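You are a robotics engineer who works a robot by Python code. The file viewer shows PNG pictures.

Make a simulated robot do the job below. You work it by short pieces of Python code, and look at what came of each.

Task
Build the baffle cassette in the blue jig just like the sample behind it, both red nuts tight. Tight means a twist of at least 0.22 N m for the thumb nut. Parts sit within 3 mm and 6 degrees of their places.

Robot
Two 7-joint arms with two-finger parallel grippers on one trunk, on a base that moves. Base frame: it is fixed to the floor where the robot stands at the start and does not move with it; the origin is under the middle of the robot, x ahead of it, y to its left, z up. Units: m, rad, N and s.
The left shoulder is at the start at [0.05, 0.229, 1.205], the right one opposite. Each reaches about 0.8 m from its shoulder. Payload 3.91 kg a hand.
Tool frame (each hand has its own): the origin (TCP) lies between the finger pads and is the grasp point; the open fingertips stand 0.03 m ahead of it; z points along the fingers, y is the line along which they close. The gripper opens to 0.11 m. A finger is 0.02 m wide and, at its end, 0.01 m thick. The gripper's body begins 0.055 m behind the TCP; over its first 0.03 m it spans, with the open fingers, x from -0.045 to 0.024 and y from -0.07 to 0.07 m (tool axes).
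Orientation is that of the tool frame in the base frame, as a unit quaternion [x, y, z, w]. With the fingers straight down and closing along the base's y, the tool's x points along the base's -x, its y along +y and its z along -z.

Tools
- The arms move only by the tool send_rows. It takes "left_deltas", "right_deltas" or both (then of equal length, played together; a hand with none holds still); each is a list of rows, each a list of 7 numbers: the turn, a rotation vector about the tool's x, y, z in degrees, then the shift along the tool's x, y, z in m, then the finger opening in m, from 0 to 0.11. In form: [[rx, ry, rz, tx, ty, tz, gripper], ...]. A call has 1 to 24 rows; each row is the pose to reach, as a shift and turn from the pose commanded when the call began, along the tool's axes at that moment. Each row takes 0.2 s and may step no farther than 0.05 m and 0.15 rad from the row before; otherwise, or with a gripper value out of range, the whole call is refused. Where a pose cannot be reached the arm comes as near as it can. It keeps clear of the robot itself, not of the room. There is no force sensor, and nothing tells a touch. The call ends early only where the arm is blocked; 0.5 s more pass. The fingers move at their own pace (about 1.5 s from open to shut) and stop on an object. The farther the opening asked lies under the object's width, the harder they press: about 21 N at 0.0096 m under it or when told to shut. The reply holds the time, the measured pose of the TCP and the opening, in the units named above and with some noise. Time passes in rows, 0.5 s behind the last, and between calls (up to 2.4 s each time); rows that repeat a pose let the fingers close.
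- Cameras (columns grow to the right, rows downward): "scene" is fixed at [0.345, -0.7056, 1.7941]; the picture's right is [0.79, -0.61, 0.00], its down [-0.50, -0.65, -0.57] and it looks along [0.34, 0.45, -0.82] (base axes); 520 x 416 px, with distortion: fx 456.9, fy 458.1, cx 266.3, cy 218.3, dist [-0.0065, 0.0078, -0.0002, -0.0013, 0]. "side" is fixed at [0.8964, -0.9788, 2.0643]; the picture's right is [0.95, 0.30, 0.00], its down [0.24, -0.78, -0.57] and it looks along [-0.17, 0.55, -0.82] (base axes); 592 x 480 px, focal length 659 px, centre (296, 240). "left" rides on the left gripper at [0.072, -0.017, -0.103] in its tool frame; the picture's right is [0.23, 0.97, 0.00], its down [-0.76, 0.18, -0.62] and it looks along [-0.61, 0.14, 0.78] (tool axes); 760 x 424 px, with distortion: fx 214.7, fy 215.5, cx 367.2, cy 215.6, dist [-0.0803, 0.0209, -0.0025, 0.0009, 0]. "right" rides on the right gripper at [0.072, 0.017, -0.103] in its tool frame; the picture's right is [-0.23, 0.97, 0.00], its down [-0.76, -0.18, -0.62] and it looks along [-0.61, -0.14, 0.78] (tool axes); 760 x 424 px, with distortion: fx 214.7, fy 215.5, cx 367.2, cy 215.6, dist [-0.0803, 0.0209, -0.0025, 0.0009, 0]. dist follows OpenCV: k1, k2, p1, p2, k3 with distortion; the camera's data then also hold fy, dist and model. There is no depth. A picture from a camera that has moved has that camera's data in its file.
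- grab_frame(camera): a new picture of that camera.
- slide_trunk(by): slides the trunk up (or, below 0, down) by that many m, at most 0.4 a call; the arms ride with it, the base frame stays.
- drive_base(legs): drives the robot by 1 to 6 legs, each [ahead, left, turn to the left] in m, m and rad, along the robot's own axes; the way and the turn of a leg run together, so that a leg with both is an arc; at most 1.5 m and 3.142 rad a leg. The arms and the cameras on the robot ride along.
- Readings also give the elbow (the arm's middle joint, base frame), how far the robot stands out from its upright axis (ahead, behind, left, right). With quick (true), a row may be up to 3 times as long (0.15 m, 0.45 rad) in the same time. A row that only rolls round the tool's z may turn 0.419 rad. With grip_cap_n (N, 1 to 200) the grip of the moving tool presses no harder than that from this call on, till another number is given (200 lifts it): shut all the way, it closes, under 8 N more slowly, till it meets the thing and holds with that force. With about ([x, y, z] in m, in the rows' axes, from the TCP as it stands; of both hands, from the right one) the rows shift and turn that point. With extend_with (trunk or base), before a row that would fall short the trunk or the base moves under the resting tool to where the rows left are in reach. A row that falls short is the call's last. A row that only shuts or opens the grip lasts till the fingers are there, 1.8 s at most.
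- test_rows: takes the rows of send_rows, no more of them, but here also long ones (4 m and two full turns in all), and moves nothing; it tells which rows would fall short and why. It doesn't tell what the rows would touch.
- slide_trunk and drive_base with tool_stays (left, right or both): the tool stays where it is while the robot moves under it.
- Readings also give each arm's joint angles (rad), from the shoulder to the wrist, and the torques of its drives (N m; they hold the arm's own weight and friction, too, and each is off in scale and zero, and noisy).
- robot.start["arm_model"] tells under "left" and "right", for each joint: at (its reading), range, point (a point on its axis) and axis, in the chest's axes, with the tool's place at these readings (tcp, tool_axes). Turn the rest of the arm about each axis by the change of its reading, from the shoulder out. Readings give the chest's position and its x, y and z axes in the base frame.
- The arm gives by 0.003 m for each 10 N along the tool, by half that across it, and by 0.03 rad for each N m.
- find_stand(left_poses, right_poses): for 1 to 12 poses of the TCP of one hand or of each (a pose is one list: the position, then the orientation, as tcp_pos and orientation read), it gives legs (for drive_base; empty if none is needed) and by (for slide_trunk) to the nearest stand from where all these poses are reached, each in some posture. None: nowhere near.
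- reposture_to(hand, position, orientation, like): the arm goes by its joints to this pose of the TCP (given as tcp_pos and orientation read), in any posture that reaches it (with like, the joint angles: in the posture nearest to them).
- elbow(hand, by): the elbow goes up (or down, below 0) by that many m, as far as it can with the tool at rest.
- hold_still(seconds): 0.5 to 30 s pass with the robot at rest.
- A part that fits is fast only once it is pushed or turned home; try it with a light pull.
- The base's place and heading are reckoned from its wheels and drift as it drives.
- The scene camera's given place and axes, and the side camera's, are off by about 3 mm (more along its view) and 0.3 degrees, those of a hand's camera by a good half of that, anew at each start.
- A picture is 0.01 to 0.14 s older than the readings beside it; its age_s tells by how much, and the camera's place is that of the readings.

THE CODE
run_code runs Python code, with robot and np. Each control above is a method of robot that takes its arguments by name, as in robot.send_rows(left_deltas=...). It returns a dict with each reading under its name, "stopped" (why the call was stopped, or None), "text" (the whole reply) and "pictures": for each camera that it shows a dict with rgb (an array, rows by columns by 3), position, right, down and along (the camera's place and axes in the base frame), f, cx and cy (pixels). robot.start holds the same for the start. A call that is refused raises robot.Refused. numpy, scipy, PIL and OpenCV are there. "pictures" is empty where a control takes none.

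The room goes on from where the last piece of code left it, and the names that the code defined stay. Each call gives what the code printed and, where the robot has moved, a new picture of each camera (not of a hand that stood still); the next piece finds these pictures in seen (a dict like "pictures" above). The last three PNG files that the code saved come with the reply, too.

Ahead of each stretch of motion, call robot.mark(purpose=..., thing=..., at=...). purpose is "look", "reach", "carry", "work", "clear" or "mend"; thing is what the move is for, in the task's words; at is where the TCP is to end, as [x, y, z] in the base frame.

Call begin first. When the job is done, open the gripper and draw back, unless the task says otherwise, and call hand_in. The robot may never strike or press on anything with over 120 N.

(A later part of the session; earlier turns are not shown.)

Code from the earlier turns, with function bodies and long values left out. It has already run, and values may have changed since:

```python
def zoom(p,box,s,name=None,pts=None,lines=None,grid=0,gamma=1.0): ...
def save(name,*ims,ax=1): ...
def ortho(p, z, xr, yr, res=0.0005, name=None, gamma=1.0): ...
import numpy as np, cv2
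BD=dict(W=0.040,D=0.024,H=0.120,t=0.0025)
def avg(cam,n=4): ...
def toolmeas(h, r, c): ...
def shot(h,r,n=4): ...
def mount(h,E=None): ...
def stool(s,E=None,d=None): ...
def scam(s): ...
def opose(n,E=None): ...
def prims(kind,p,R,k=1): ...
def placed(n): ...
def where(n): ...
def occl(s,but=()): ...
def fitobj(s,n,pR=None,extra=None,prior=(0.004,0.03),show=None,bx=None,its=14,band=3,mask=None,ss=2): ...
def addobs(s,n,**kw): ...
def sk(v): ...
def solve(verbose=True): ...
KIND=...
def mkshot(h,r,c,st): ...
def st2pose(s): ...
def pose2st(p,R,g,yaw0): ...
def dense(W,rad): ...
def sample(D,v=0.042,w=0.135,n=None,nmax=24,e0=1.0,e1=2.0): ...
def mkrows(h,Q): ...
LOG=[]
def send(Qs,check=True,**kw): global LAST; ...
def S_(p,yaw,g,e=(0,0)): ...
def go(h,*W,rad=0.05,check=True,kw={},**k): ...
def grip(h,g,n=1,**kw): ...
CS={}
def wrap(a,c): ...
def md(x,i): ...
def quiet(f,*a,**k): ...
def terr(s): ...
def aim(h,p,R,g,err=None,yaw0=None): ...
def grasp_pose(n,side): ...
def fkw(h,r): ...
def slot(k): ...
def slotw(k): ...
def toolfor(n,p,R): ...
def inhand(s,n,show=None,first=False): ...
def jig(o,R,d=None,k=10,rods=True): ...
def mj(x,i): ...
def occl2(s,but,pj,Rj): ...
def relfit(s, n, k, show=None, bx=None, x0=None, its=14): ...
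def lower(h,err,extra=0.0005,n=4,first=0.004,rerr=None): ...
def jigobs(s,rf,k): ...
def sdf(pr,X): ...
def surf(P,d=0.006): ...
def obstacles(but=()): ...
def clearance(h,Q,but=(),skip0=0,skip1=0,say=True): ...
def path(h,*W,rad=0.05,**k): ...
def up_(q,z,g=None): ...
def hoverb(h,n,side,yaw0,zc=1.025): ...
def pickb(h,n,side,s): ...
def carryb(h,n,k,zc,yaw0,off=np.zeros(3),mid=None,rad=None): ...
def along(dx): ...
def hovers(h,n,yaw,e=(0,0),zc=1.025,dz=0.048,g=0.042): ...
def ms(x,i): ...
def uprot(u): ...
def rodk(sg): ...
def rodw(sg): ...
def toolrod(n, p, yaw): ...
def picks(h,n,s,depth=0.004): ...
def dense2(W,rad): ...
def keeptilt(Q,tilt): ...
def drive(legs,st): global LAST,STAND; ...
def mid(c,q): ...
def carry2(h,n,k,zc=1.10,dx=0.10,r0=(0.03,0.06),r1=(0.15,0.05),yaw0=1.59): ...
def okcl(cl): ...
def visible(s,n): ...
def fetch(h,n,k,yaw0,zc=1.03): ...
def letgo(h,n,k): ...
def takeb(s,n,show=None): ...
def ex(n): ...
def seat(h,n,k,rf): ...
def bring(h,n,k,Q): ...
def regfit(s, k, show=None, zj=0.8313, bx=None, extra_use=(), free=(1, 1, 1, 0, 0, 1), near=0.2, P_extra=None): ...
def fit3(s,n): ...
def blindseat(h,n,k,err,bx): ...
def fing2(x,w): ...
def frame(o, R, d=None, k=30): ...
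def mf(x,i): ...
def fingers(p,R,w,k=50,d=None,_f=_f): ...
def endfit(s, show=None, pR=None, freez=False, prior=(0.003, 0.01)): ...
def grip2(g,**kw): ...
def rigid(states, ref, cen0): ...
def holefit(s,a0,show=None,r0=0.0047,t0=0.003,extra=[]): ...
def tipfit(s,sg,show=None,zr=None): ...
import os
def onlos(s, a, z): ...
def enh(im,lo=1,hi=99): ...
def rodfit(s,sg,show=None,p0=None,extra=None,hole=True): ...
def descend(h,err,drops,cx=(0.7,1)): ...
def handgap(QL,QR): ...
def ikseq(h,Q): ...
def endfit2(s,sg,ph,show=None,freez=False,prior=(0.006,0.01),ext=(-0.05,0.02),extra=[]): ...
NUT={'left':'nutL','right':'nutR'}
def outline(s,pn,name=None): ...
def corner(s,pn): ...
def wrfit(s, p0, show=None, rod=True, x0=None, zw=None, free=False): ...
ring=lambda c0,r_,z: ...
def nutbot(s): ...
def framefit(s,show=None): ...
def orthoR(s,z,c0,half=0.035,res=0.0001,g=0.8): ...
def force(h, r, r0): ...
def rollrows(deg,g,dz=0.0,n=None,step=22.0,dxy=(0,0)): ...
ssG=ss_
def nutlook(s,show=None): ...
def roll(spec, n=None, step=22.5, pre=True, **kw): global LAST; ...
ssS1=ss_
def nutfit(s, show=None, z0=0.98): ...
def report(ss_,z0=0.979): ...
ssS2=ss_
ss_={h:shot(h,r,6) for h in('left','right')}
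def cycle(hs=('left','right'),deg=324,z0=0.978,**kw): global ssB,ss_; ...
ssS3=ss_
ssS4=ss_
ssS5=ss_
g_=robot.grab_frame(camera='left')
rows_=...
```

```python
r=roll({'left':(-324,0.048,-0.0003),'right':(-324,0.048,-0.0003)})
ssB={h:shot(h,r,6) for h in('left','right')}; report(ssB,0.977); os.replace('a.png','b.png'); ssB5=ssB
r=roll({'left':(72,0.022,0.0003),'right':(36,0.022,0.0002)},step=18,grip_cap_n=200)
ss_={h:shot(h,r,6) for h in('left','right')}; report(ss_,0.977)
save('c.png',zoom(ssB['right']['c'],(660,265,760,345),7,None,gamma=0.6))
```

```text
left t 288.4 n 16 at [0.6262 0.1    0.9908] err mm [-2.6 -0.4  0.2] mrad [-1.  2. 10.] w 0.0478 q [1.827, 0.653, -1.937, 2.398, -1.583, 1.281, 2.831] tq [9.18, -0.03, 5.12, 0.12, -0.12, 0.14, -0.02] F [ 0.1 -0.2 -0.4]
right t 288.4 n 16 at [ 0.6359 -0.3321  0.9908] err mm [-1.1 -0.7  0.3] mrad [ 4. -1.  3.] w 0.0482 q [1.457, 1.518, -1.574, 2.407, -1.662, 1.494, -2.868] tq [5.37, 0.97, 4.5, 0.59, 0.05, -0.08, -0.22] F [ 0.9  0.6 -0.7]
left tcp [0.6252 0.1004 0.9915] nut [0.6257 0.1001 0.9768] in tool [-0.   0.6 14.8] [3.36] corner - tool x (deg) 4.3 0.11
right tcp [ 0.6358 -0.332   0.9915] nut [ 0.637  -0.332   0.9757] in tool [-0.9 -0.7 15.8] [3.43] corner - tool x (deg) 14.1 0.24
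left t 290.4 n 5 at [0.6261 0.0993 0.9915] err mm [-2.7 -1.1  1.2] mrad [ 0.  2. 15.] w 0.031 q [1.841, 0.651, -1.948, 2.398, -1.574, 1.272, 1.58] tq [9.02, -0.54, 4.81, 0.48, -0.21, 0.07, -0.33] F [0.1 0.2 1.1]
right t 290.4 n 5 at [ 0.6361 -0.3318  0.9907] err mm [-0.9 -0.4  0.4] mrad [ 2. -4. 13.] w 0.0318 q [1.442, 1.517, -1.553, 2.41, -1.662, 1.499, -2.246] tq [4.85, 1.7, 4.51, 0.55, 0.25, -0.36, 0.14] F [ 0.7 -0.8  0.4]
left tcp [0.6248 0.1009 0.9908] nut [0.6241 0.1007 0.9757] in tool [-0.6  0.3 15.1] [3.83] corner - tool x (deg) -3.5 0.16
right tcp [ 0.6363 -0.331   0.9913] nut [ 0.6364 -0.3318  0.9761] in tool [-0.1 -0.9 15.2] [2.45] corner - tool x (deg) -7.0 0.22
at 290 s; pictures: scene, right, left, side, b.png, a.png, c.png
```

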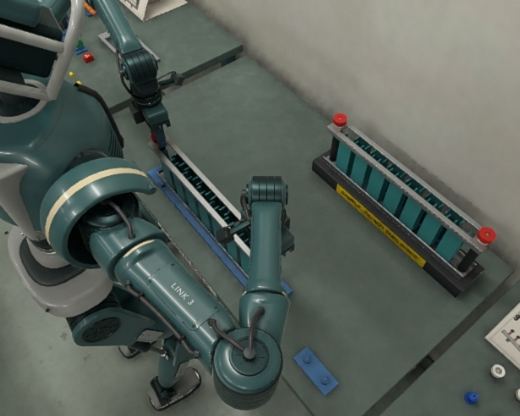

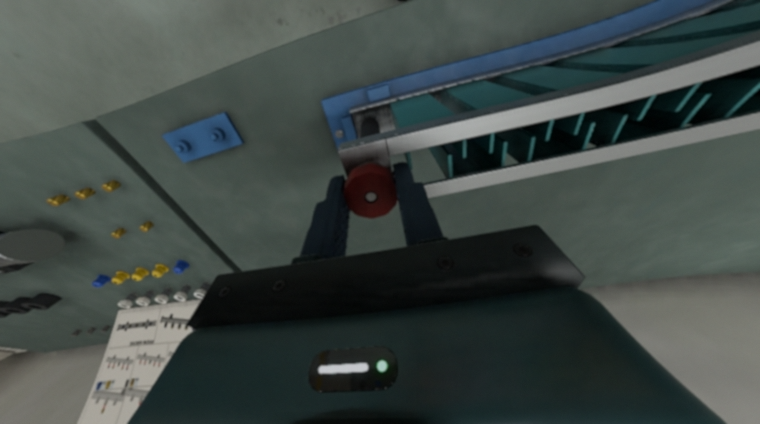

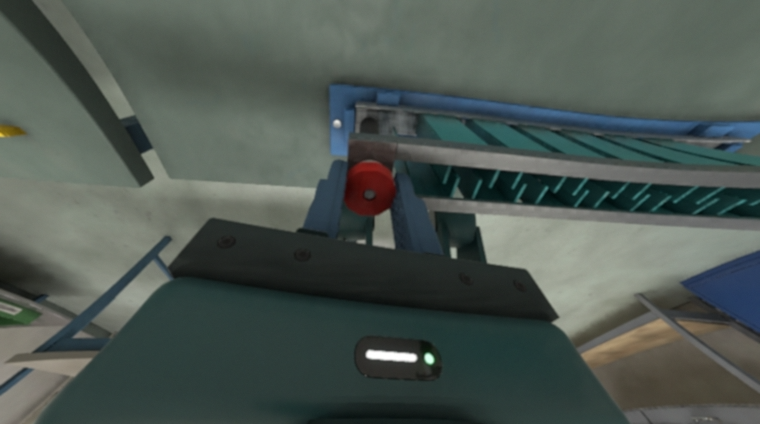

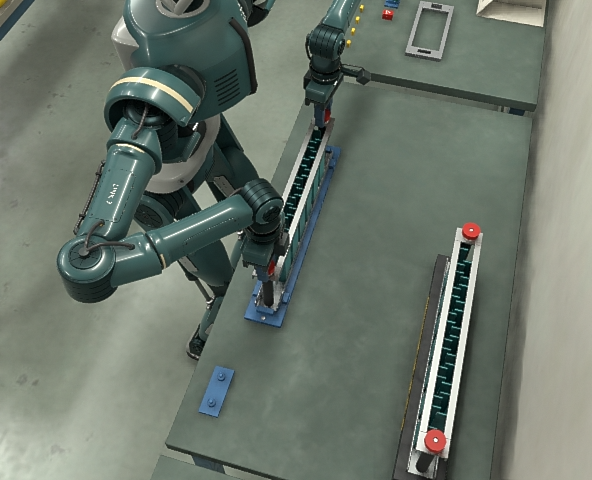

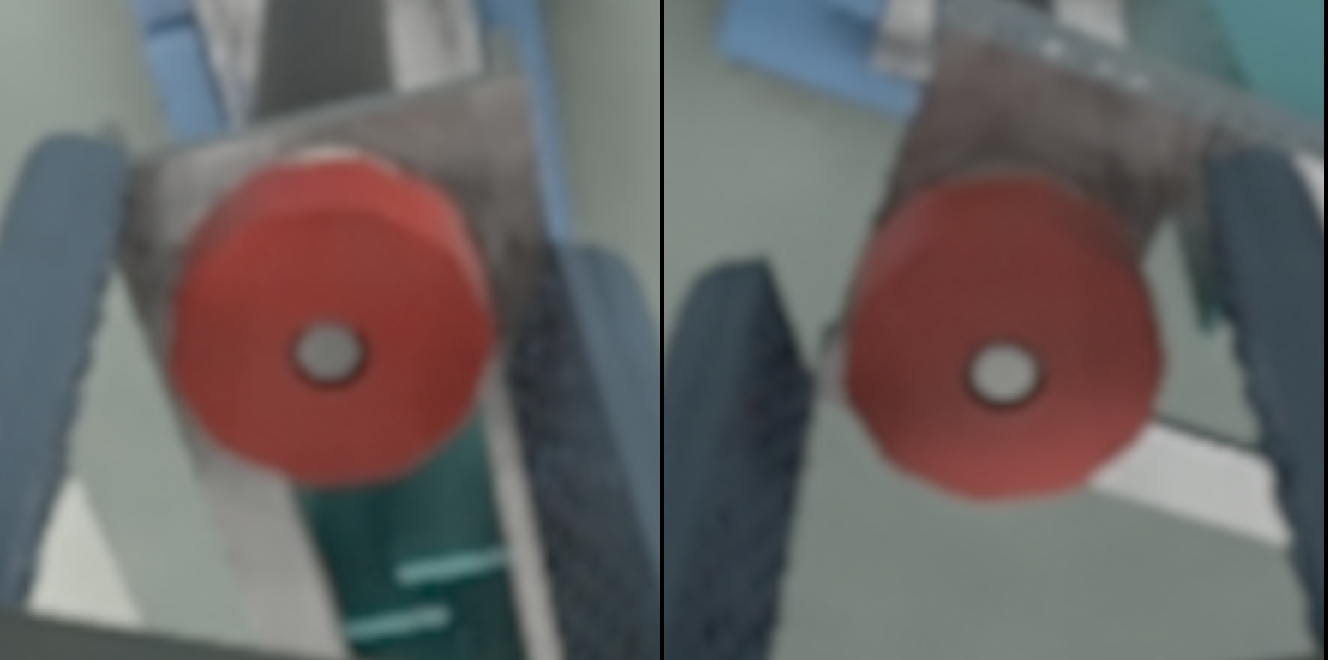

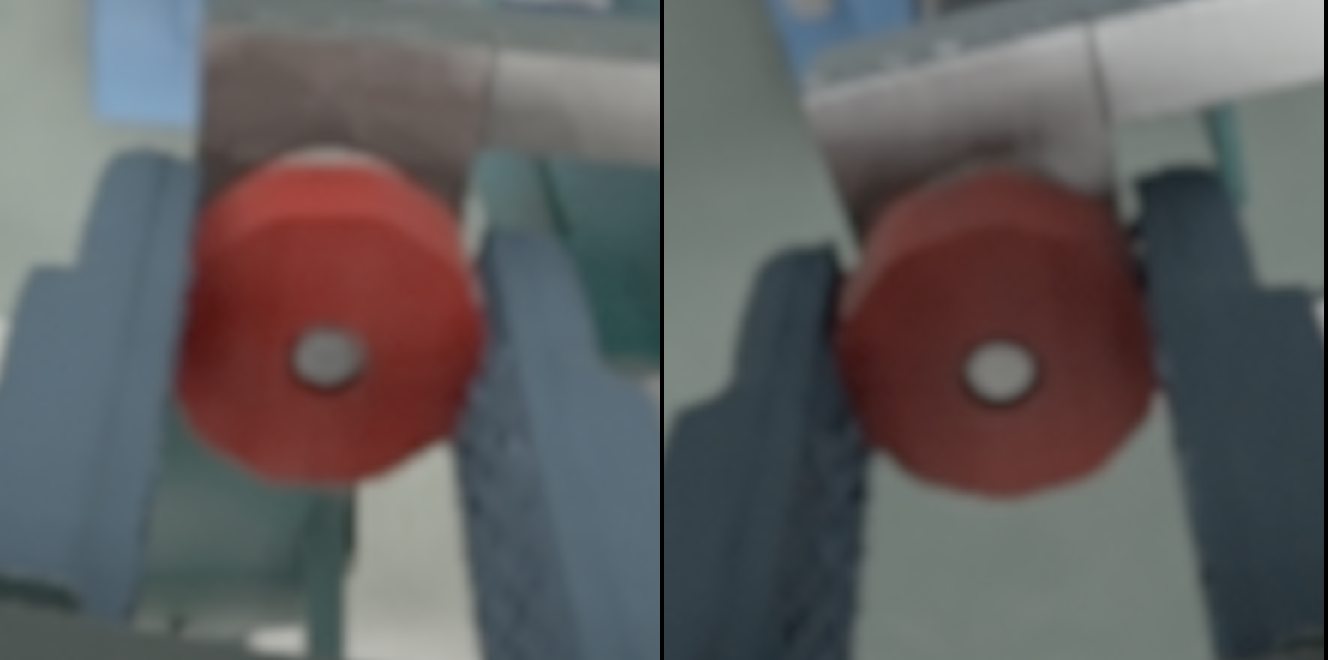

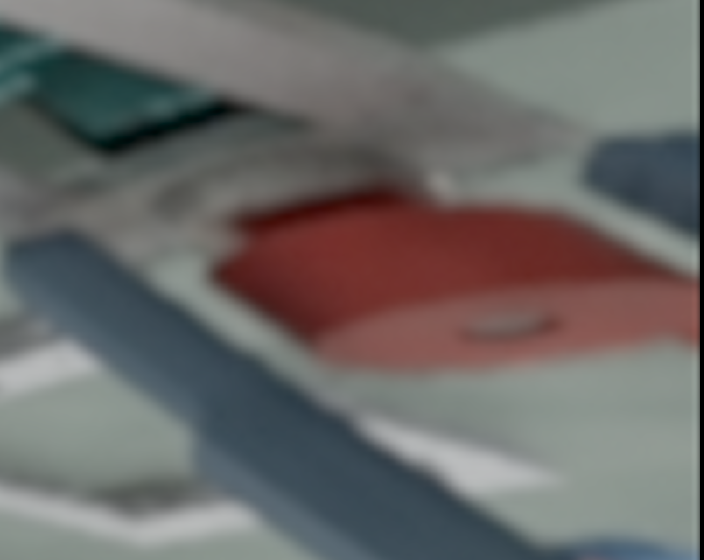

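```python
def nutang(s):
    pn,_=nutfit(s,None,0.977); return np.degrees(corner(s,pn)[0])
a0={h:nutang(ss_[h]) for h in ss_}; print('world corner angle before this stroke',{h:round(nutang(ssB5[h]),1) for h in ss_},'now',a0)
r=roll({'left':(20,0.022,0.0),'right':(20,0.022,0.0)},n=3,pre=False)
ss_={h:shot(h,r,6) for h in('left','right')}; NP=report(ss_,0.977); print('world corner angle',{h:round(nutang(ss_[h]),1) for h in ss_}); ssT=ss_; rT=r
os.replace('a.png','b.png')
r=send({h:np.array([up_(CS[h],CS[h][2]+0.0025)]) for h in ss_})
ss_={h:shot(h,r,6) for h in('left','right')}; report(ss_,0.977)
for h in ss_: print(h,'pull F',np.round(force(h,r,rT),1))
```

```text
world corner angle before this stroke {'left': np.float64(-3.4), 'right': np.float64(13.8)} now {'left': np.float64(-10.666140404033413), 'right': np.float64(-6.84806054610987)}
left t 291.4 n 3 at [0.6261 0.0992 0.9915] err mm [-2.7 -1.2  1.2] mrad [ 2.  1. 16.] w 0.0331 q [1.833, 0.651, -1.939, 2.396, -1.578, 1.281, 1.232] tq [9.17, 0.4, 4.9, 0.27, -0.21, 0.1, -0.25] F [-0.1 -0.1  0.4]
right t 291.4 n 3 at [ 0.6361 -0.3319  0.9907] err mm [-0.9 -0.5  0.4] mrad [-3. -4.  7.] w 0.0331 q [1.422, 1.517, -1.534, 2.41, -1.663, 1.503, -1.887] tq [5.2, 1.05, 4.54, 0.59, 0.09, -0.12, 0.02] F [ 0.9  0.3 -0.6]
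left tcp [0.6254 0.1012 0.9916] nut [0.6244 0.1012 0.9765] in tool [-0.8  0.4 15.2] [4.17] corner - tool x (deg) 11.8 0.26
right tcp [ 0.6369 -0.3322  0.9916] nut [ 0.6365 -0.3327  0.9766] in tool [ 0.2 -0.7 14.9] [3.15] corner - tool x (deg) 4.4 0.16
world corner angle {'left': np.float64(-15.4), 'right': np.float64(-15.7)}
left t 291.7 n 1 at [0.6262 0.0992 0.9916] err mm [-2.6 -1.2 -1.2] mrad [ 5.  5. 14.] w 0.033 q [1.833, 0.651, -1.937, 2.396, -1.574, 1.281, 1.229] tq [11.38, 0.83, 6.39, 0.35, -0.13, 0.24, -0.26] chest z 1.2092
right t 291.7 n 1 at [ 0.6361 -0.3319  0.9907] err mm [-0.9 -0.5 -2.1] mrad [-2. -2.  5.] w 0.0329 q [1.422, 1.517, -1.532, 2.41, -1.662, 1.504, -1.887] tq [7.25, 2.03, 5.84, 1.19, 0.11, 0.08, -0.08] chest z 1.2092
left tcp [0.6249 0.1007 0.9925] nut [0.6239 0.1007 0.9774] in tool [-0.8  0.4 15.2] [3.99] corner - tool x (deg) 12.2 0.26
right tcp [ 0.6369 -0.3322  0.9916] nut [ 0.6366 -0.3328  0.9766] in tool [ 0.2 -0.7 15. ] [2.99] corner - tool x (deg) 4.1 0.2
left pull F [ 0.3 -0.9 -8.4]
right pull F [ 1.   0.6 -7.9]
at 292 s; pictures: scene, right, left, side, b.png, a.png
```

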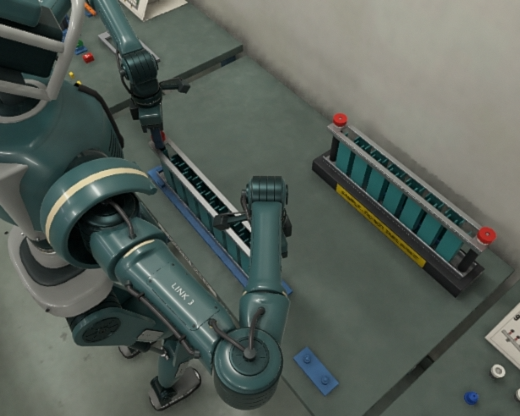

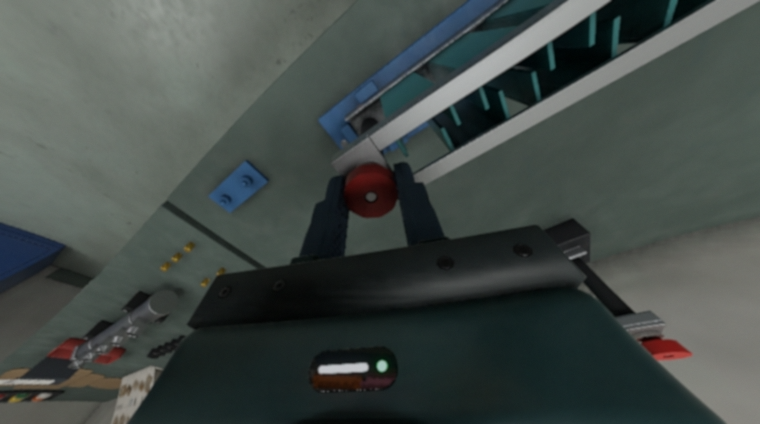

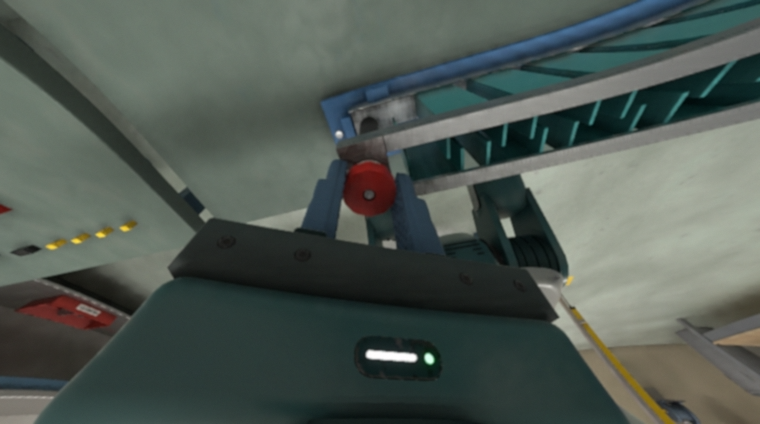

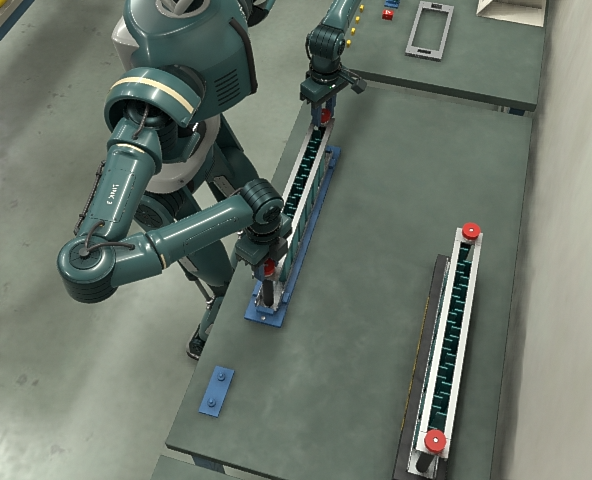

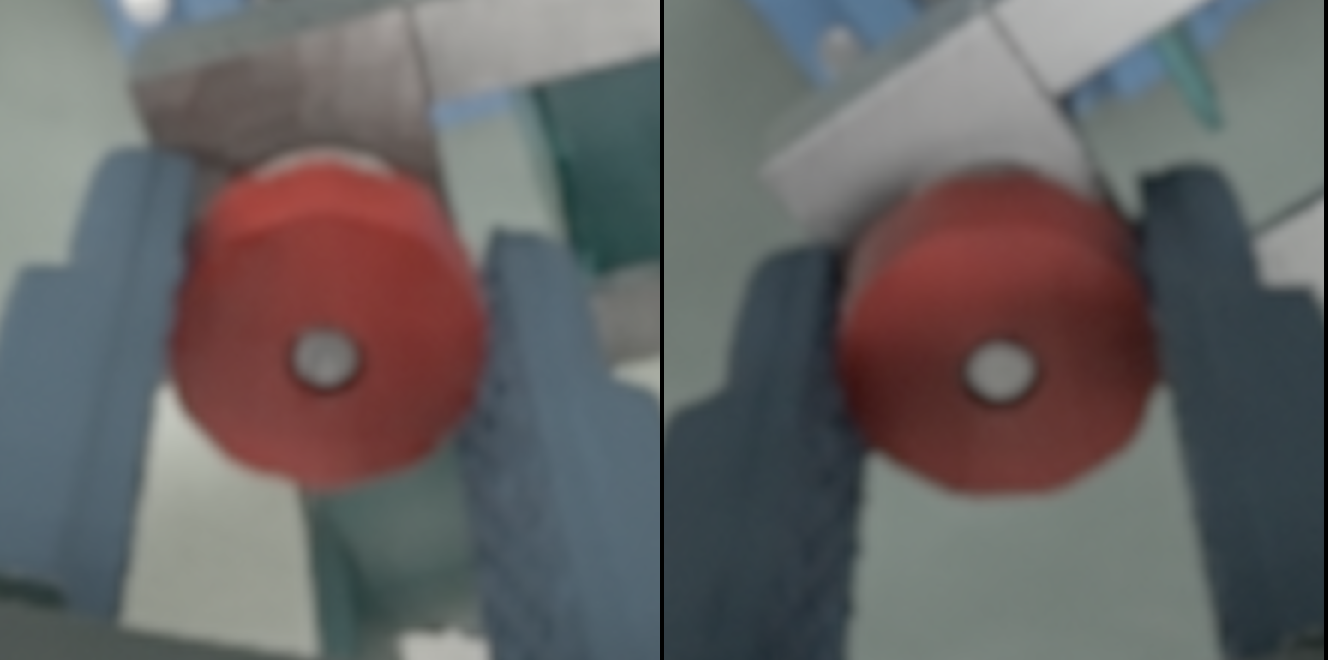

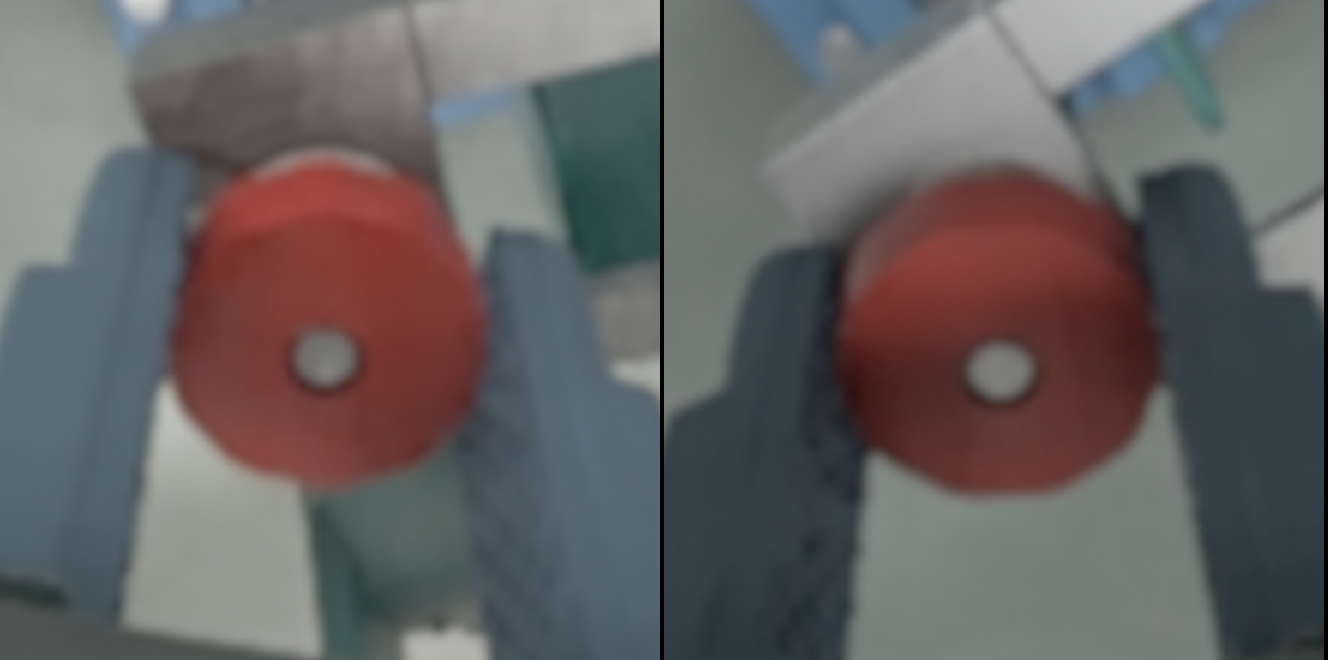

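```python
robot.mark(purpose='clear',thing='both red nuts',at=[0.625,-0.42,1.10])
r=grip2(0.062)
sO={h:shot(h,r,6) for h in('left','right')}; print('world corner angle after letting go',{h:round(nutang(sO[h]),1) for h in sO}); report(sO,0.977); os.replace('a.png','b.png')
assert r['left_gripper_width']>0.055 and r['right_gripper_width']>0.055
Qs={}
for h,dy in(('left',0.09),('right',-0.09)):
    c_=CS[h]; q_=up_(c_,1.10,0.08); q_[1]+=dy
    Qs[h]=path(h,up_(c_,1.06),q_,rad=0.03,n=6,e0=1.5,e1=2); cl_=clearance(h,Qs[h],but=(NUT[h],),skip0=0.75); print(np.round(Qs[h][:,:3],3))
r=send(Qs)
sF={h:shot(h,r,8) for h in('left','right')}
sd=avg('side',8); sc=avg('scene',8)
save('c.png',zoom(sc,(130,95,510,325),4,None,gamma=0.65))
```

```text
left t 292.5 n 1 at [0.6276 0.0997 0.9931] err mm [-1.2 -0.7  0.3] mrad [-3. -3.  4.] w 0.062 q [1.838, 0.658, -1.934, 2.403, -1.576, 1.281, 1.222] tq [9.0, -0.39, 4.59, -0.09, -0.18, -0.01, 0.08] chest z 1.2096
right t 292.5 n 1 at [ 0.6359 -0.3325  0.9935] err mm [-1.1 -1.1  0.7] mrad [-2. -2.  5.] w 0.062 q [1.426, 1.517, -1.529, 2.409, -1.655, 1.508, -1.887] tq [5.45, 0.9, 4.29, 0.89, 0.05, -0.06, -0.22] chest z 1.2096
world corner angle after letting go {'left': np.float64(-14.1), 'right': np.float64(-12.4)}
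left tcp [0.6256 0.1017 0.9938] nut [0.6245 0.1015 0.9755] in tool [-1.   0.7 18.4] [3.77] corner - tool x (deg) 13.8 0.21
right tcp [ 0.6363 -0.3319  0.9938] nut [ 0.6366 -0.3328  0.9756] in tool [-0.5 -0.8 18.2] [2.79] corner - tool x (deg) 8.1 0.2
  clearance [('frame', 10.7, 0.75), ('M', 13.9, 0.75), ('w2', 17.4, 0.75), ('L', 21.6, 0.75), ('sp2', 23.3, 0.75)] rows 6
[[0.629 0.1   1.006]
 [0.629 0.101 1.04 ]
 [0.629 0.122 1.069]
 [0.629 0.156 1.085]
 [0.629 0.182 1.096]
 [0.629 0.19  1.1  ]]
  clearance [('frame', 10.8, 0.75), ('w1', 15.0, 0.75), ('I', 15.0, 0.75), ('G', 17.9, 0.75), ('sp1', 21.6, 0.75)] rows 6
[[ 0.637 -0.331  1.006]
 [ 0.637 -0.332  1.04 ]
 [ 0.637 -0.353  1.069]
 [ 0.637 -0.388  1.085]
 [ 0.637 -0.413  1.096]
 [ 0.637 -0.421  1.1  ]]
left t 294.5 n 6 at [0.6244 0.1891 1.1013] err mm [-4.4 -1.3  1.3] mrad [-1.  4.  4.] w 0.08 q [2.098, 1.077, -1.765, 2.445, -1.199, 1.559, 0.853] tq [7.4, -1.69, 4.58, -2.05, -0.09, 0.03, 0.01] chest z 1.2099
right t 294.5 n 6 at [ 0.6361 -0.4208  1.1004] err mm [-0.9  0.6  0.4] mrad [ 2.  2. -1.] w 0.08 q [1.618, 1.695, -1.307, 2.213, -1.384, 1.822, -2.236] tq [3.65, -0.28, 4.73, -0.48, 0.04, -0.08, -0.15] chest z 1.2099
at 295 s; pictures: scene, right, left, side, b.png, c.png
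```

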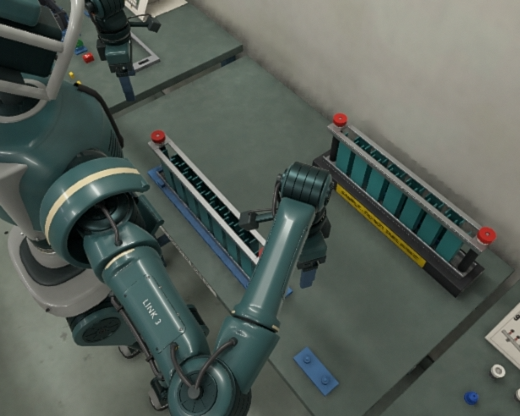

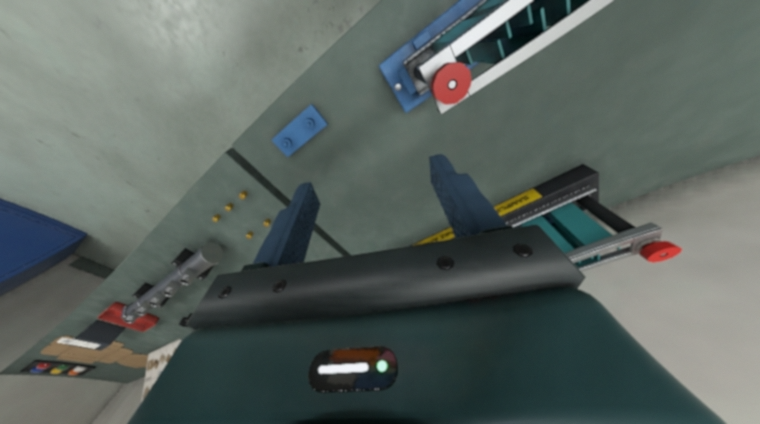

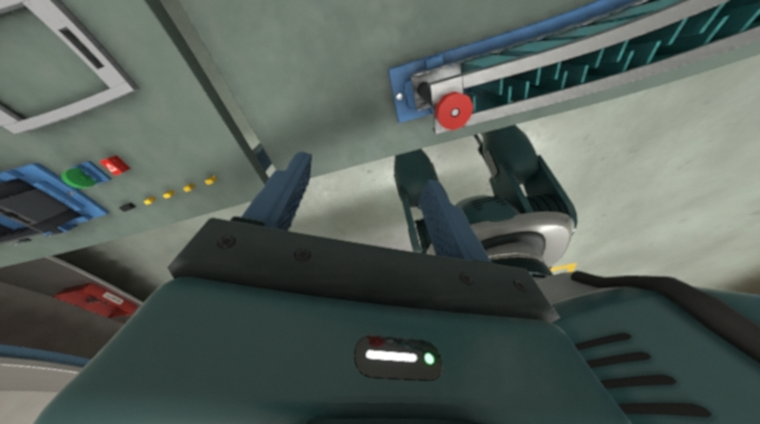

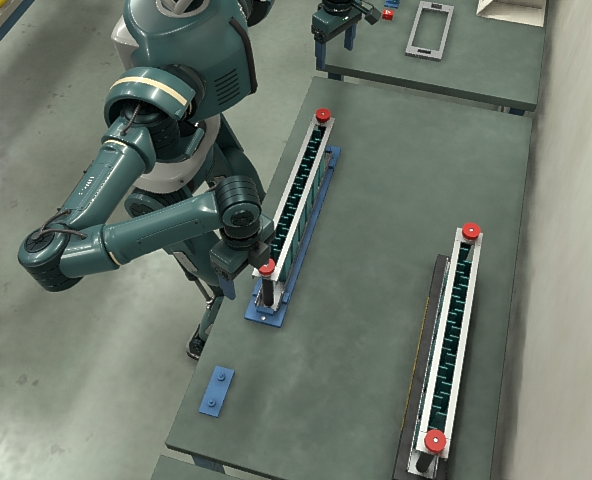

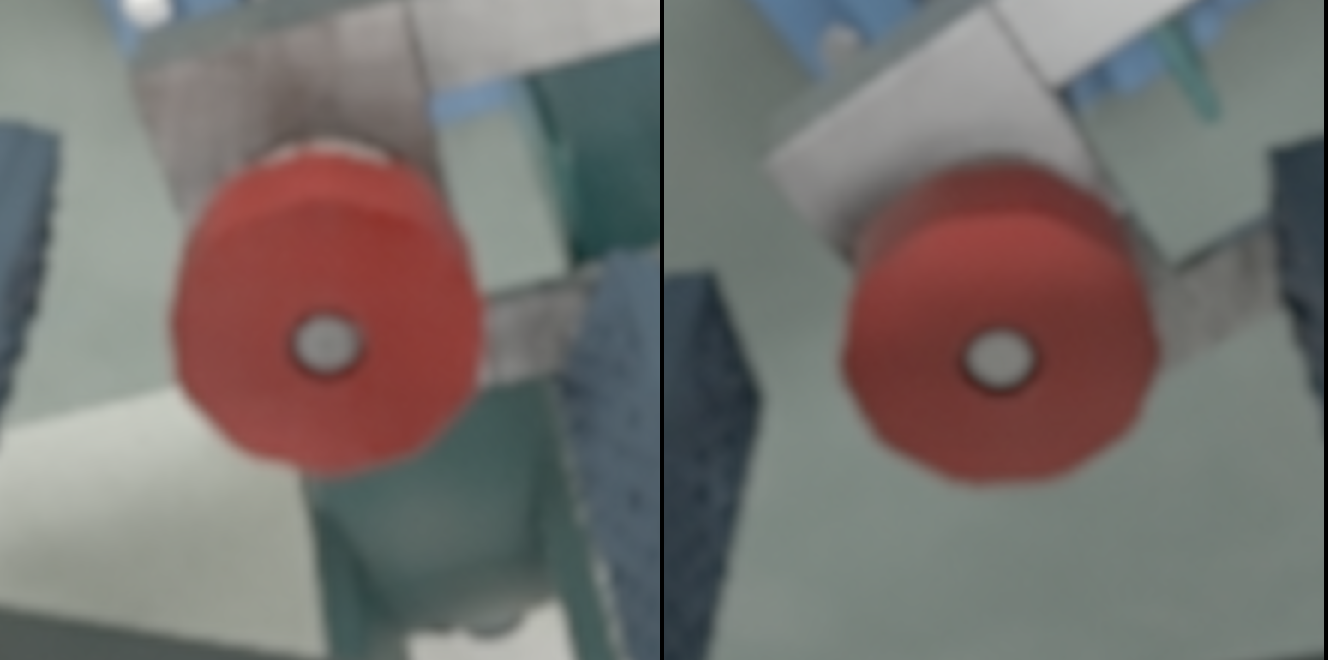

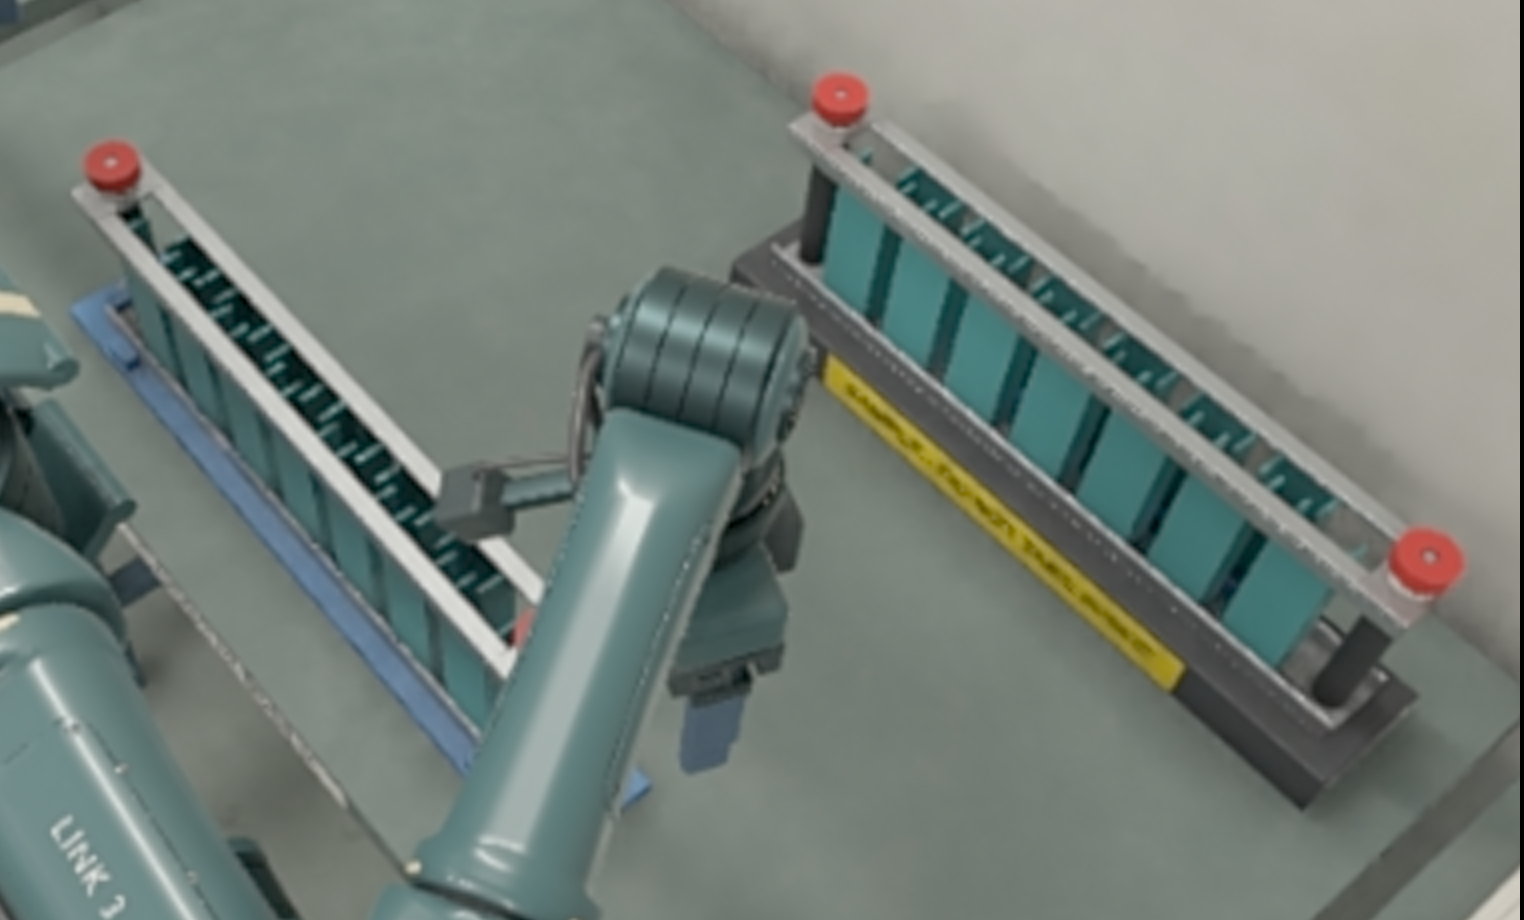

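```python
pj,Rj=opose('jig'); L=[]
for n in KIND:
    if KIND[n]=='baffle':
        p,R=placed(n); W_,D_,H_=BD['W'],BD['D'],BD['H']
        L.append(p+np.array([[D_,-W_/2,H_],[0,-W_/2,H_],[0,W_/2,H_],[D_,W_/2,H_]])@R.T)
print(len(L))
ims=[]
for s in(sF['left'],ssT['left'],ssT['right'],sF['right']):
    cam=scam(s); im=ortho(cam,0.950,(0.585,0.675),(-0.37,0.135),0.00035,gamma=0.6)
    for l in L:
        u=np.stack([(0.135-l[:,1])/0.00035,(0.675-l[:,0])/0.00035],1); cv2.polylines(im,[np.round(u).astype(np.int32)],False,(255,0,255),1,cv2.LINE_AA)
    ims.append(im)
save('a.png',*ims,ax=0)
st=robot.start['pictures']
d1=np.abs(sd['f32']-st['side']['rgb'].astype(np.float32)).max(2); d2=np.abs(sc['f32']-st['scene']['rgb'].astype(np.float32)).max(2)
f=lambda d:np.repeat(np.clip(d*3,0,255).astype(np.uint8)[...,None],3,2)
save('b.png',np.concatenate([st['side']['rgb'],f(d1)],1),np.concatenate([st['scene']['rgb'],f(d2)],1),ax=0)
save('c.png',zoom(sd,(235,95,355,335),4,None,gamma=0.7),zoom(sd,(390,215,500,480),3.6,None,gamma=0.7))
```

```text
13
at 295 s; pictures: a.png, b.png, c.png
```

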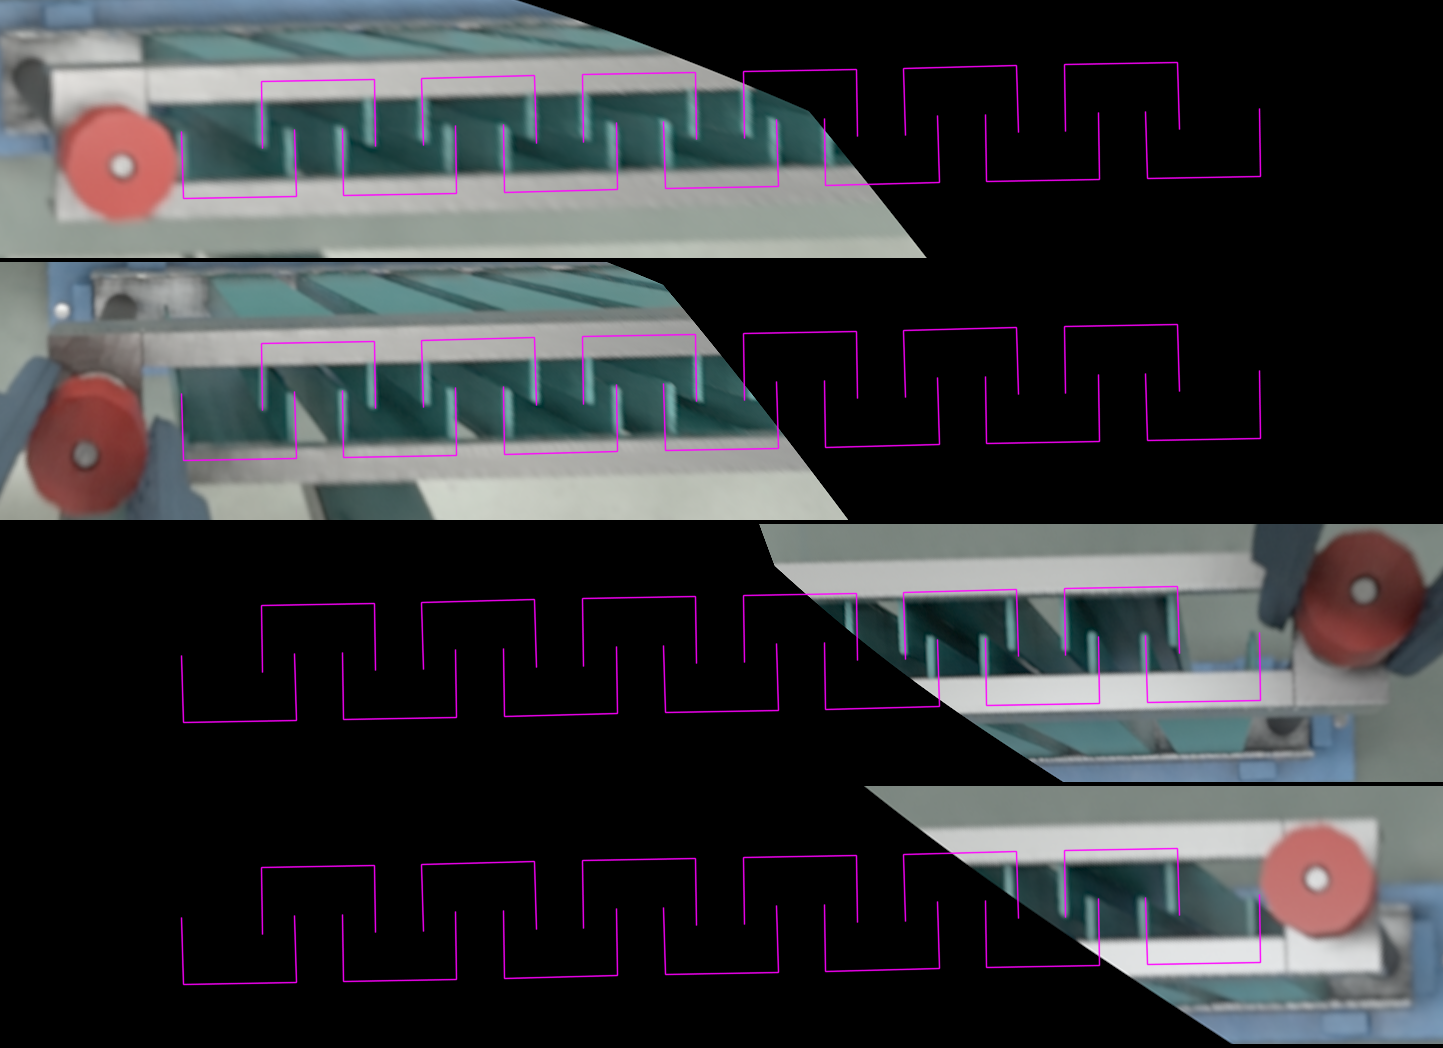

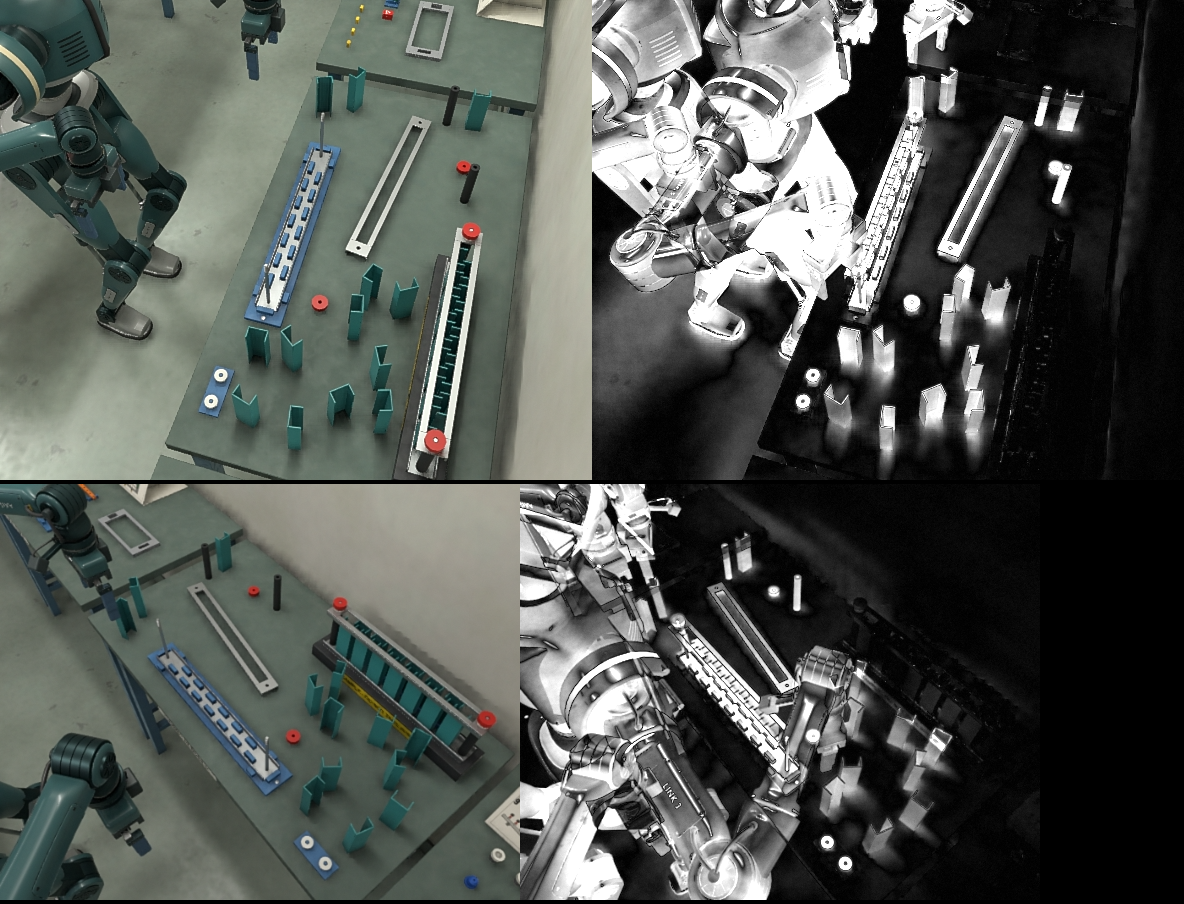

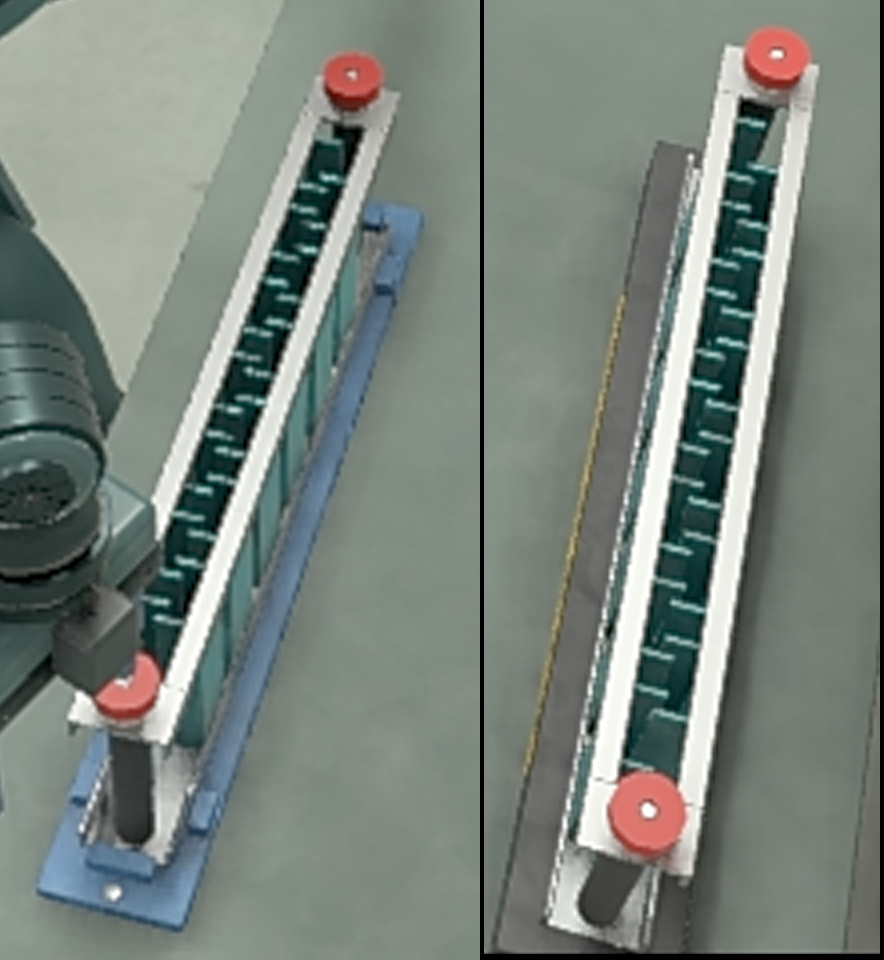

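Request:
hand_in()

```text
Handed in.
```

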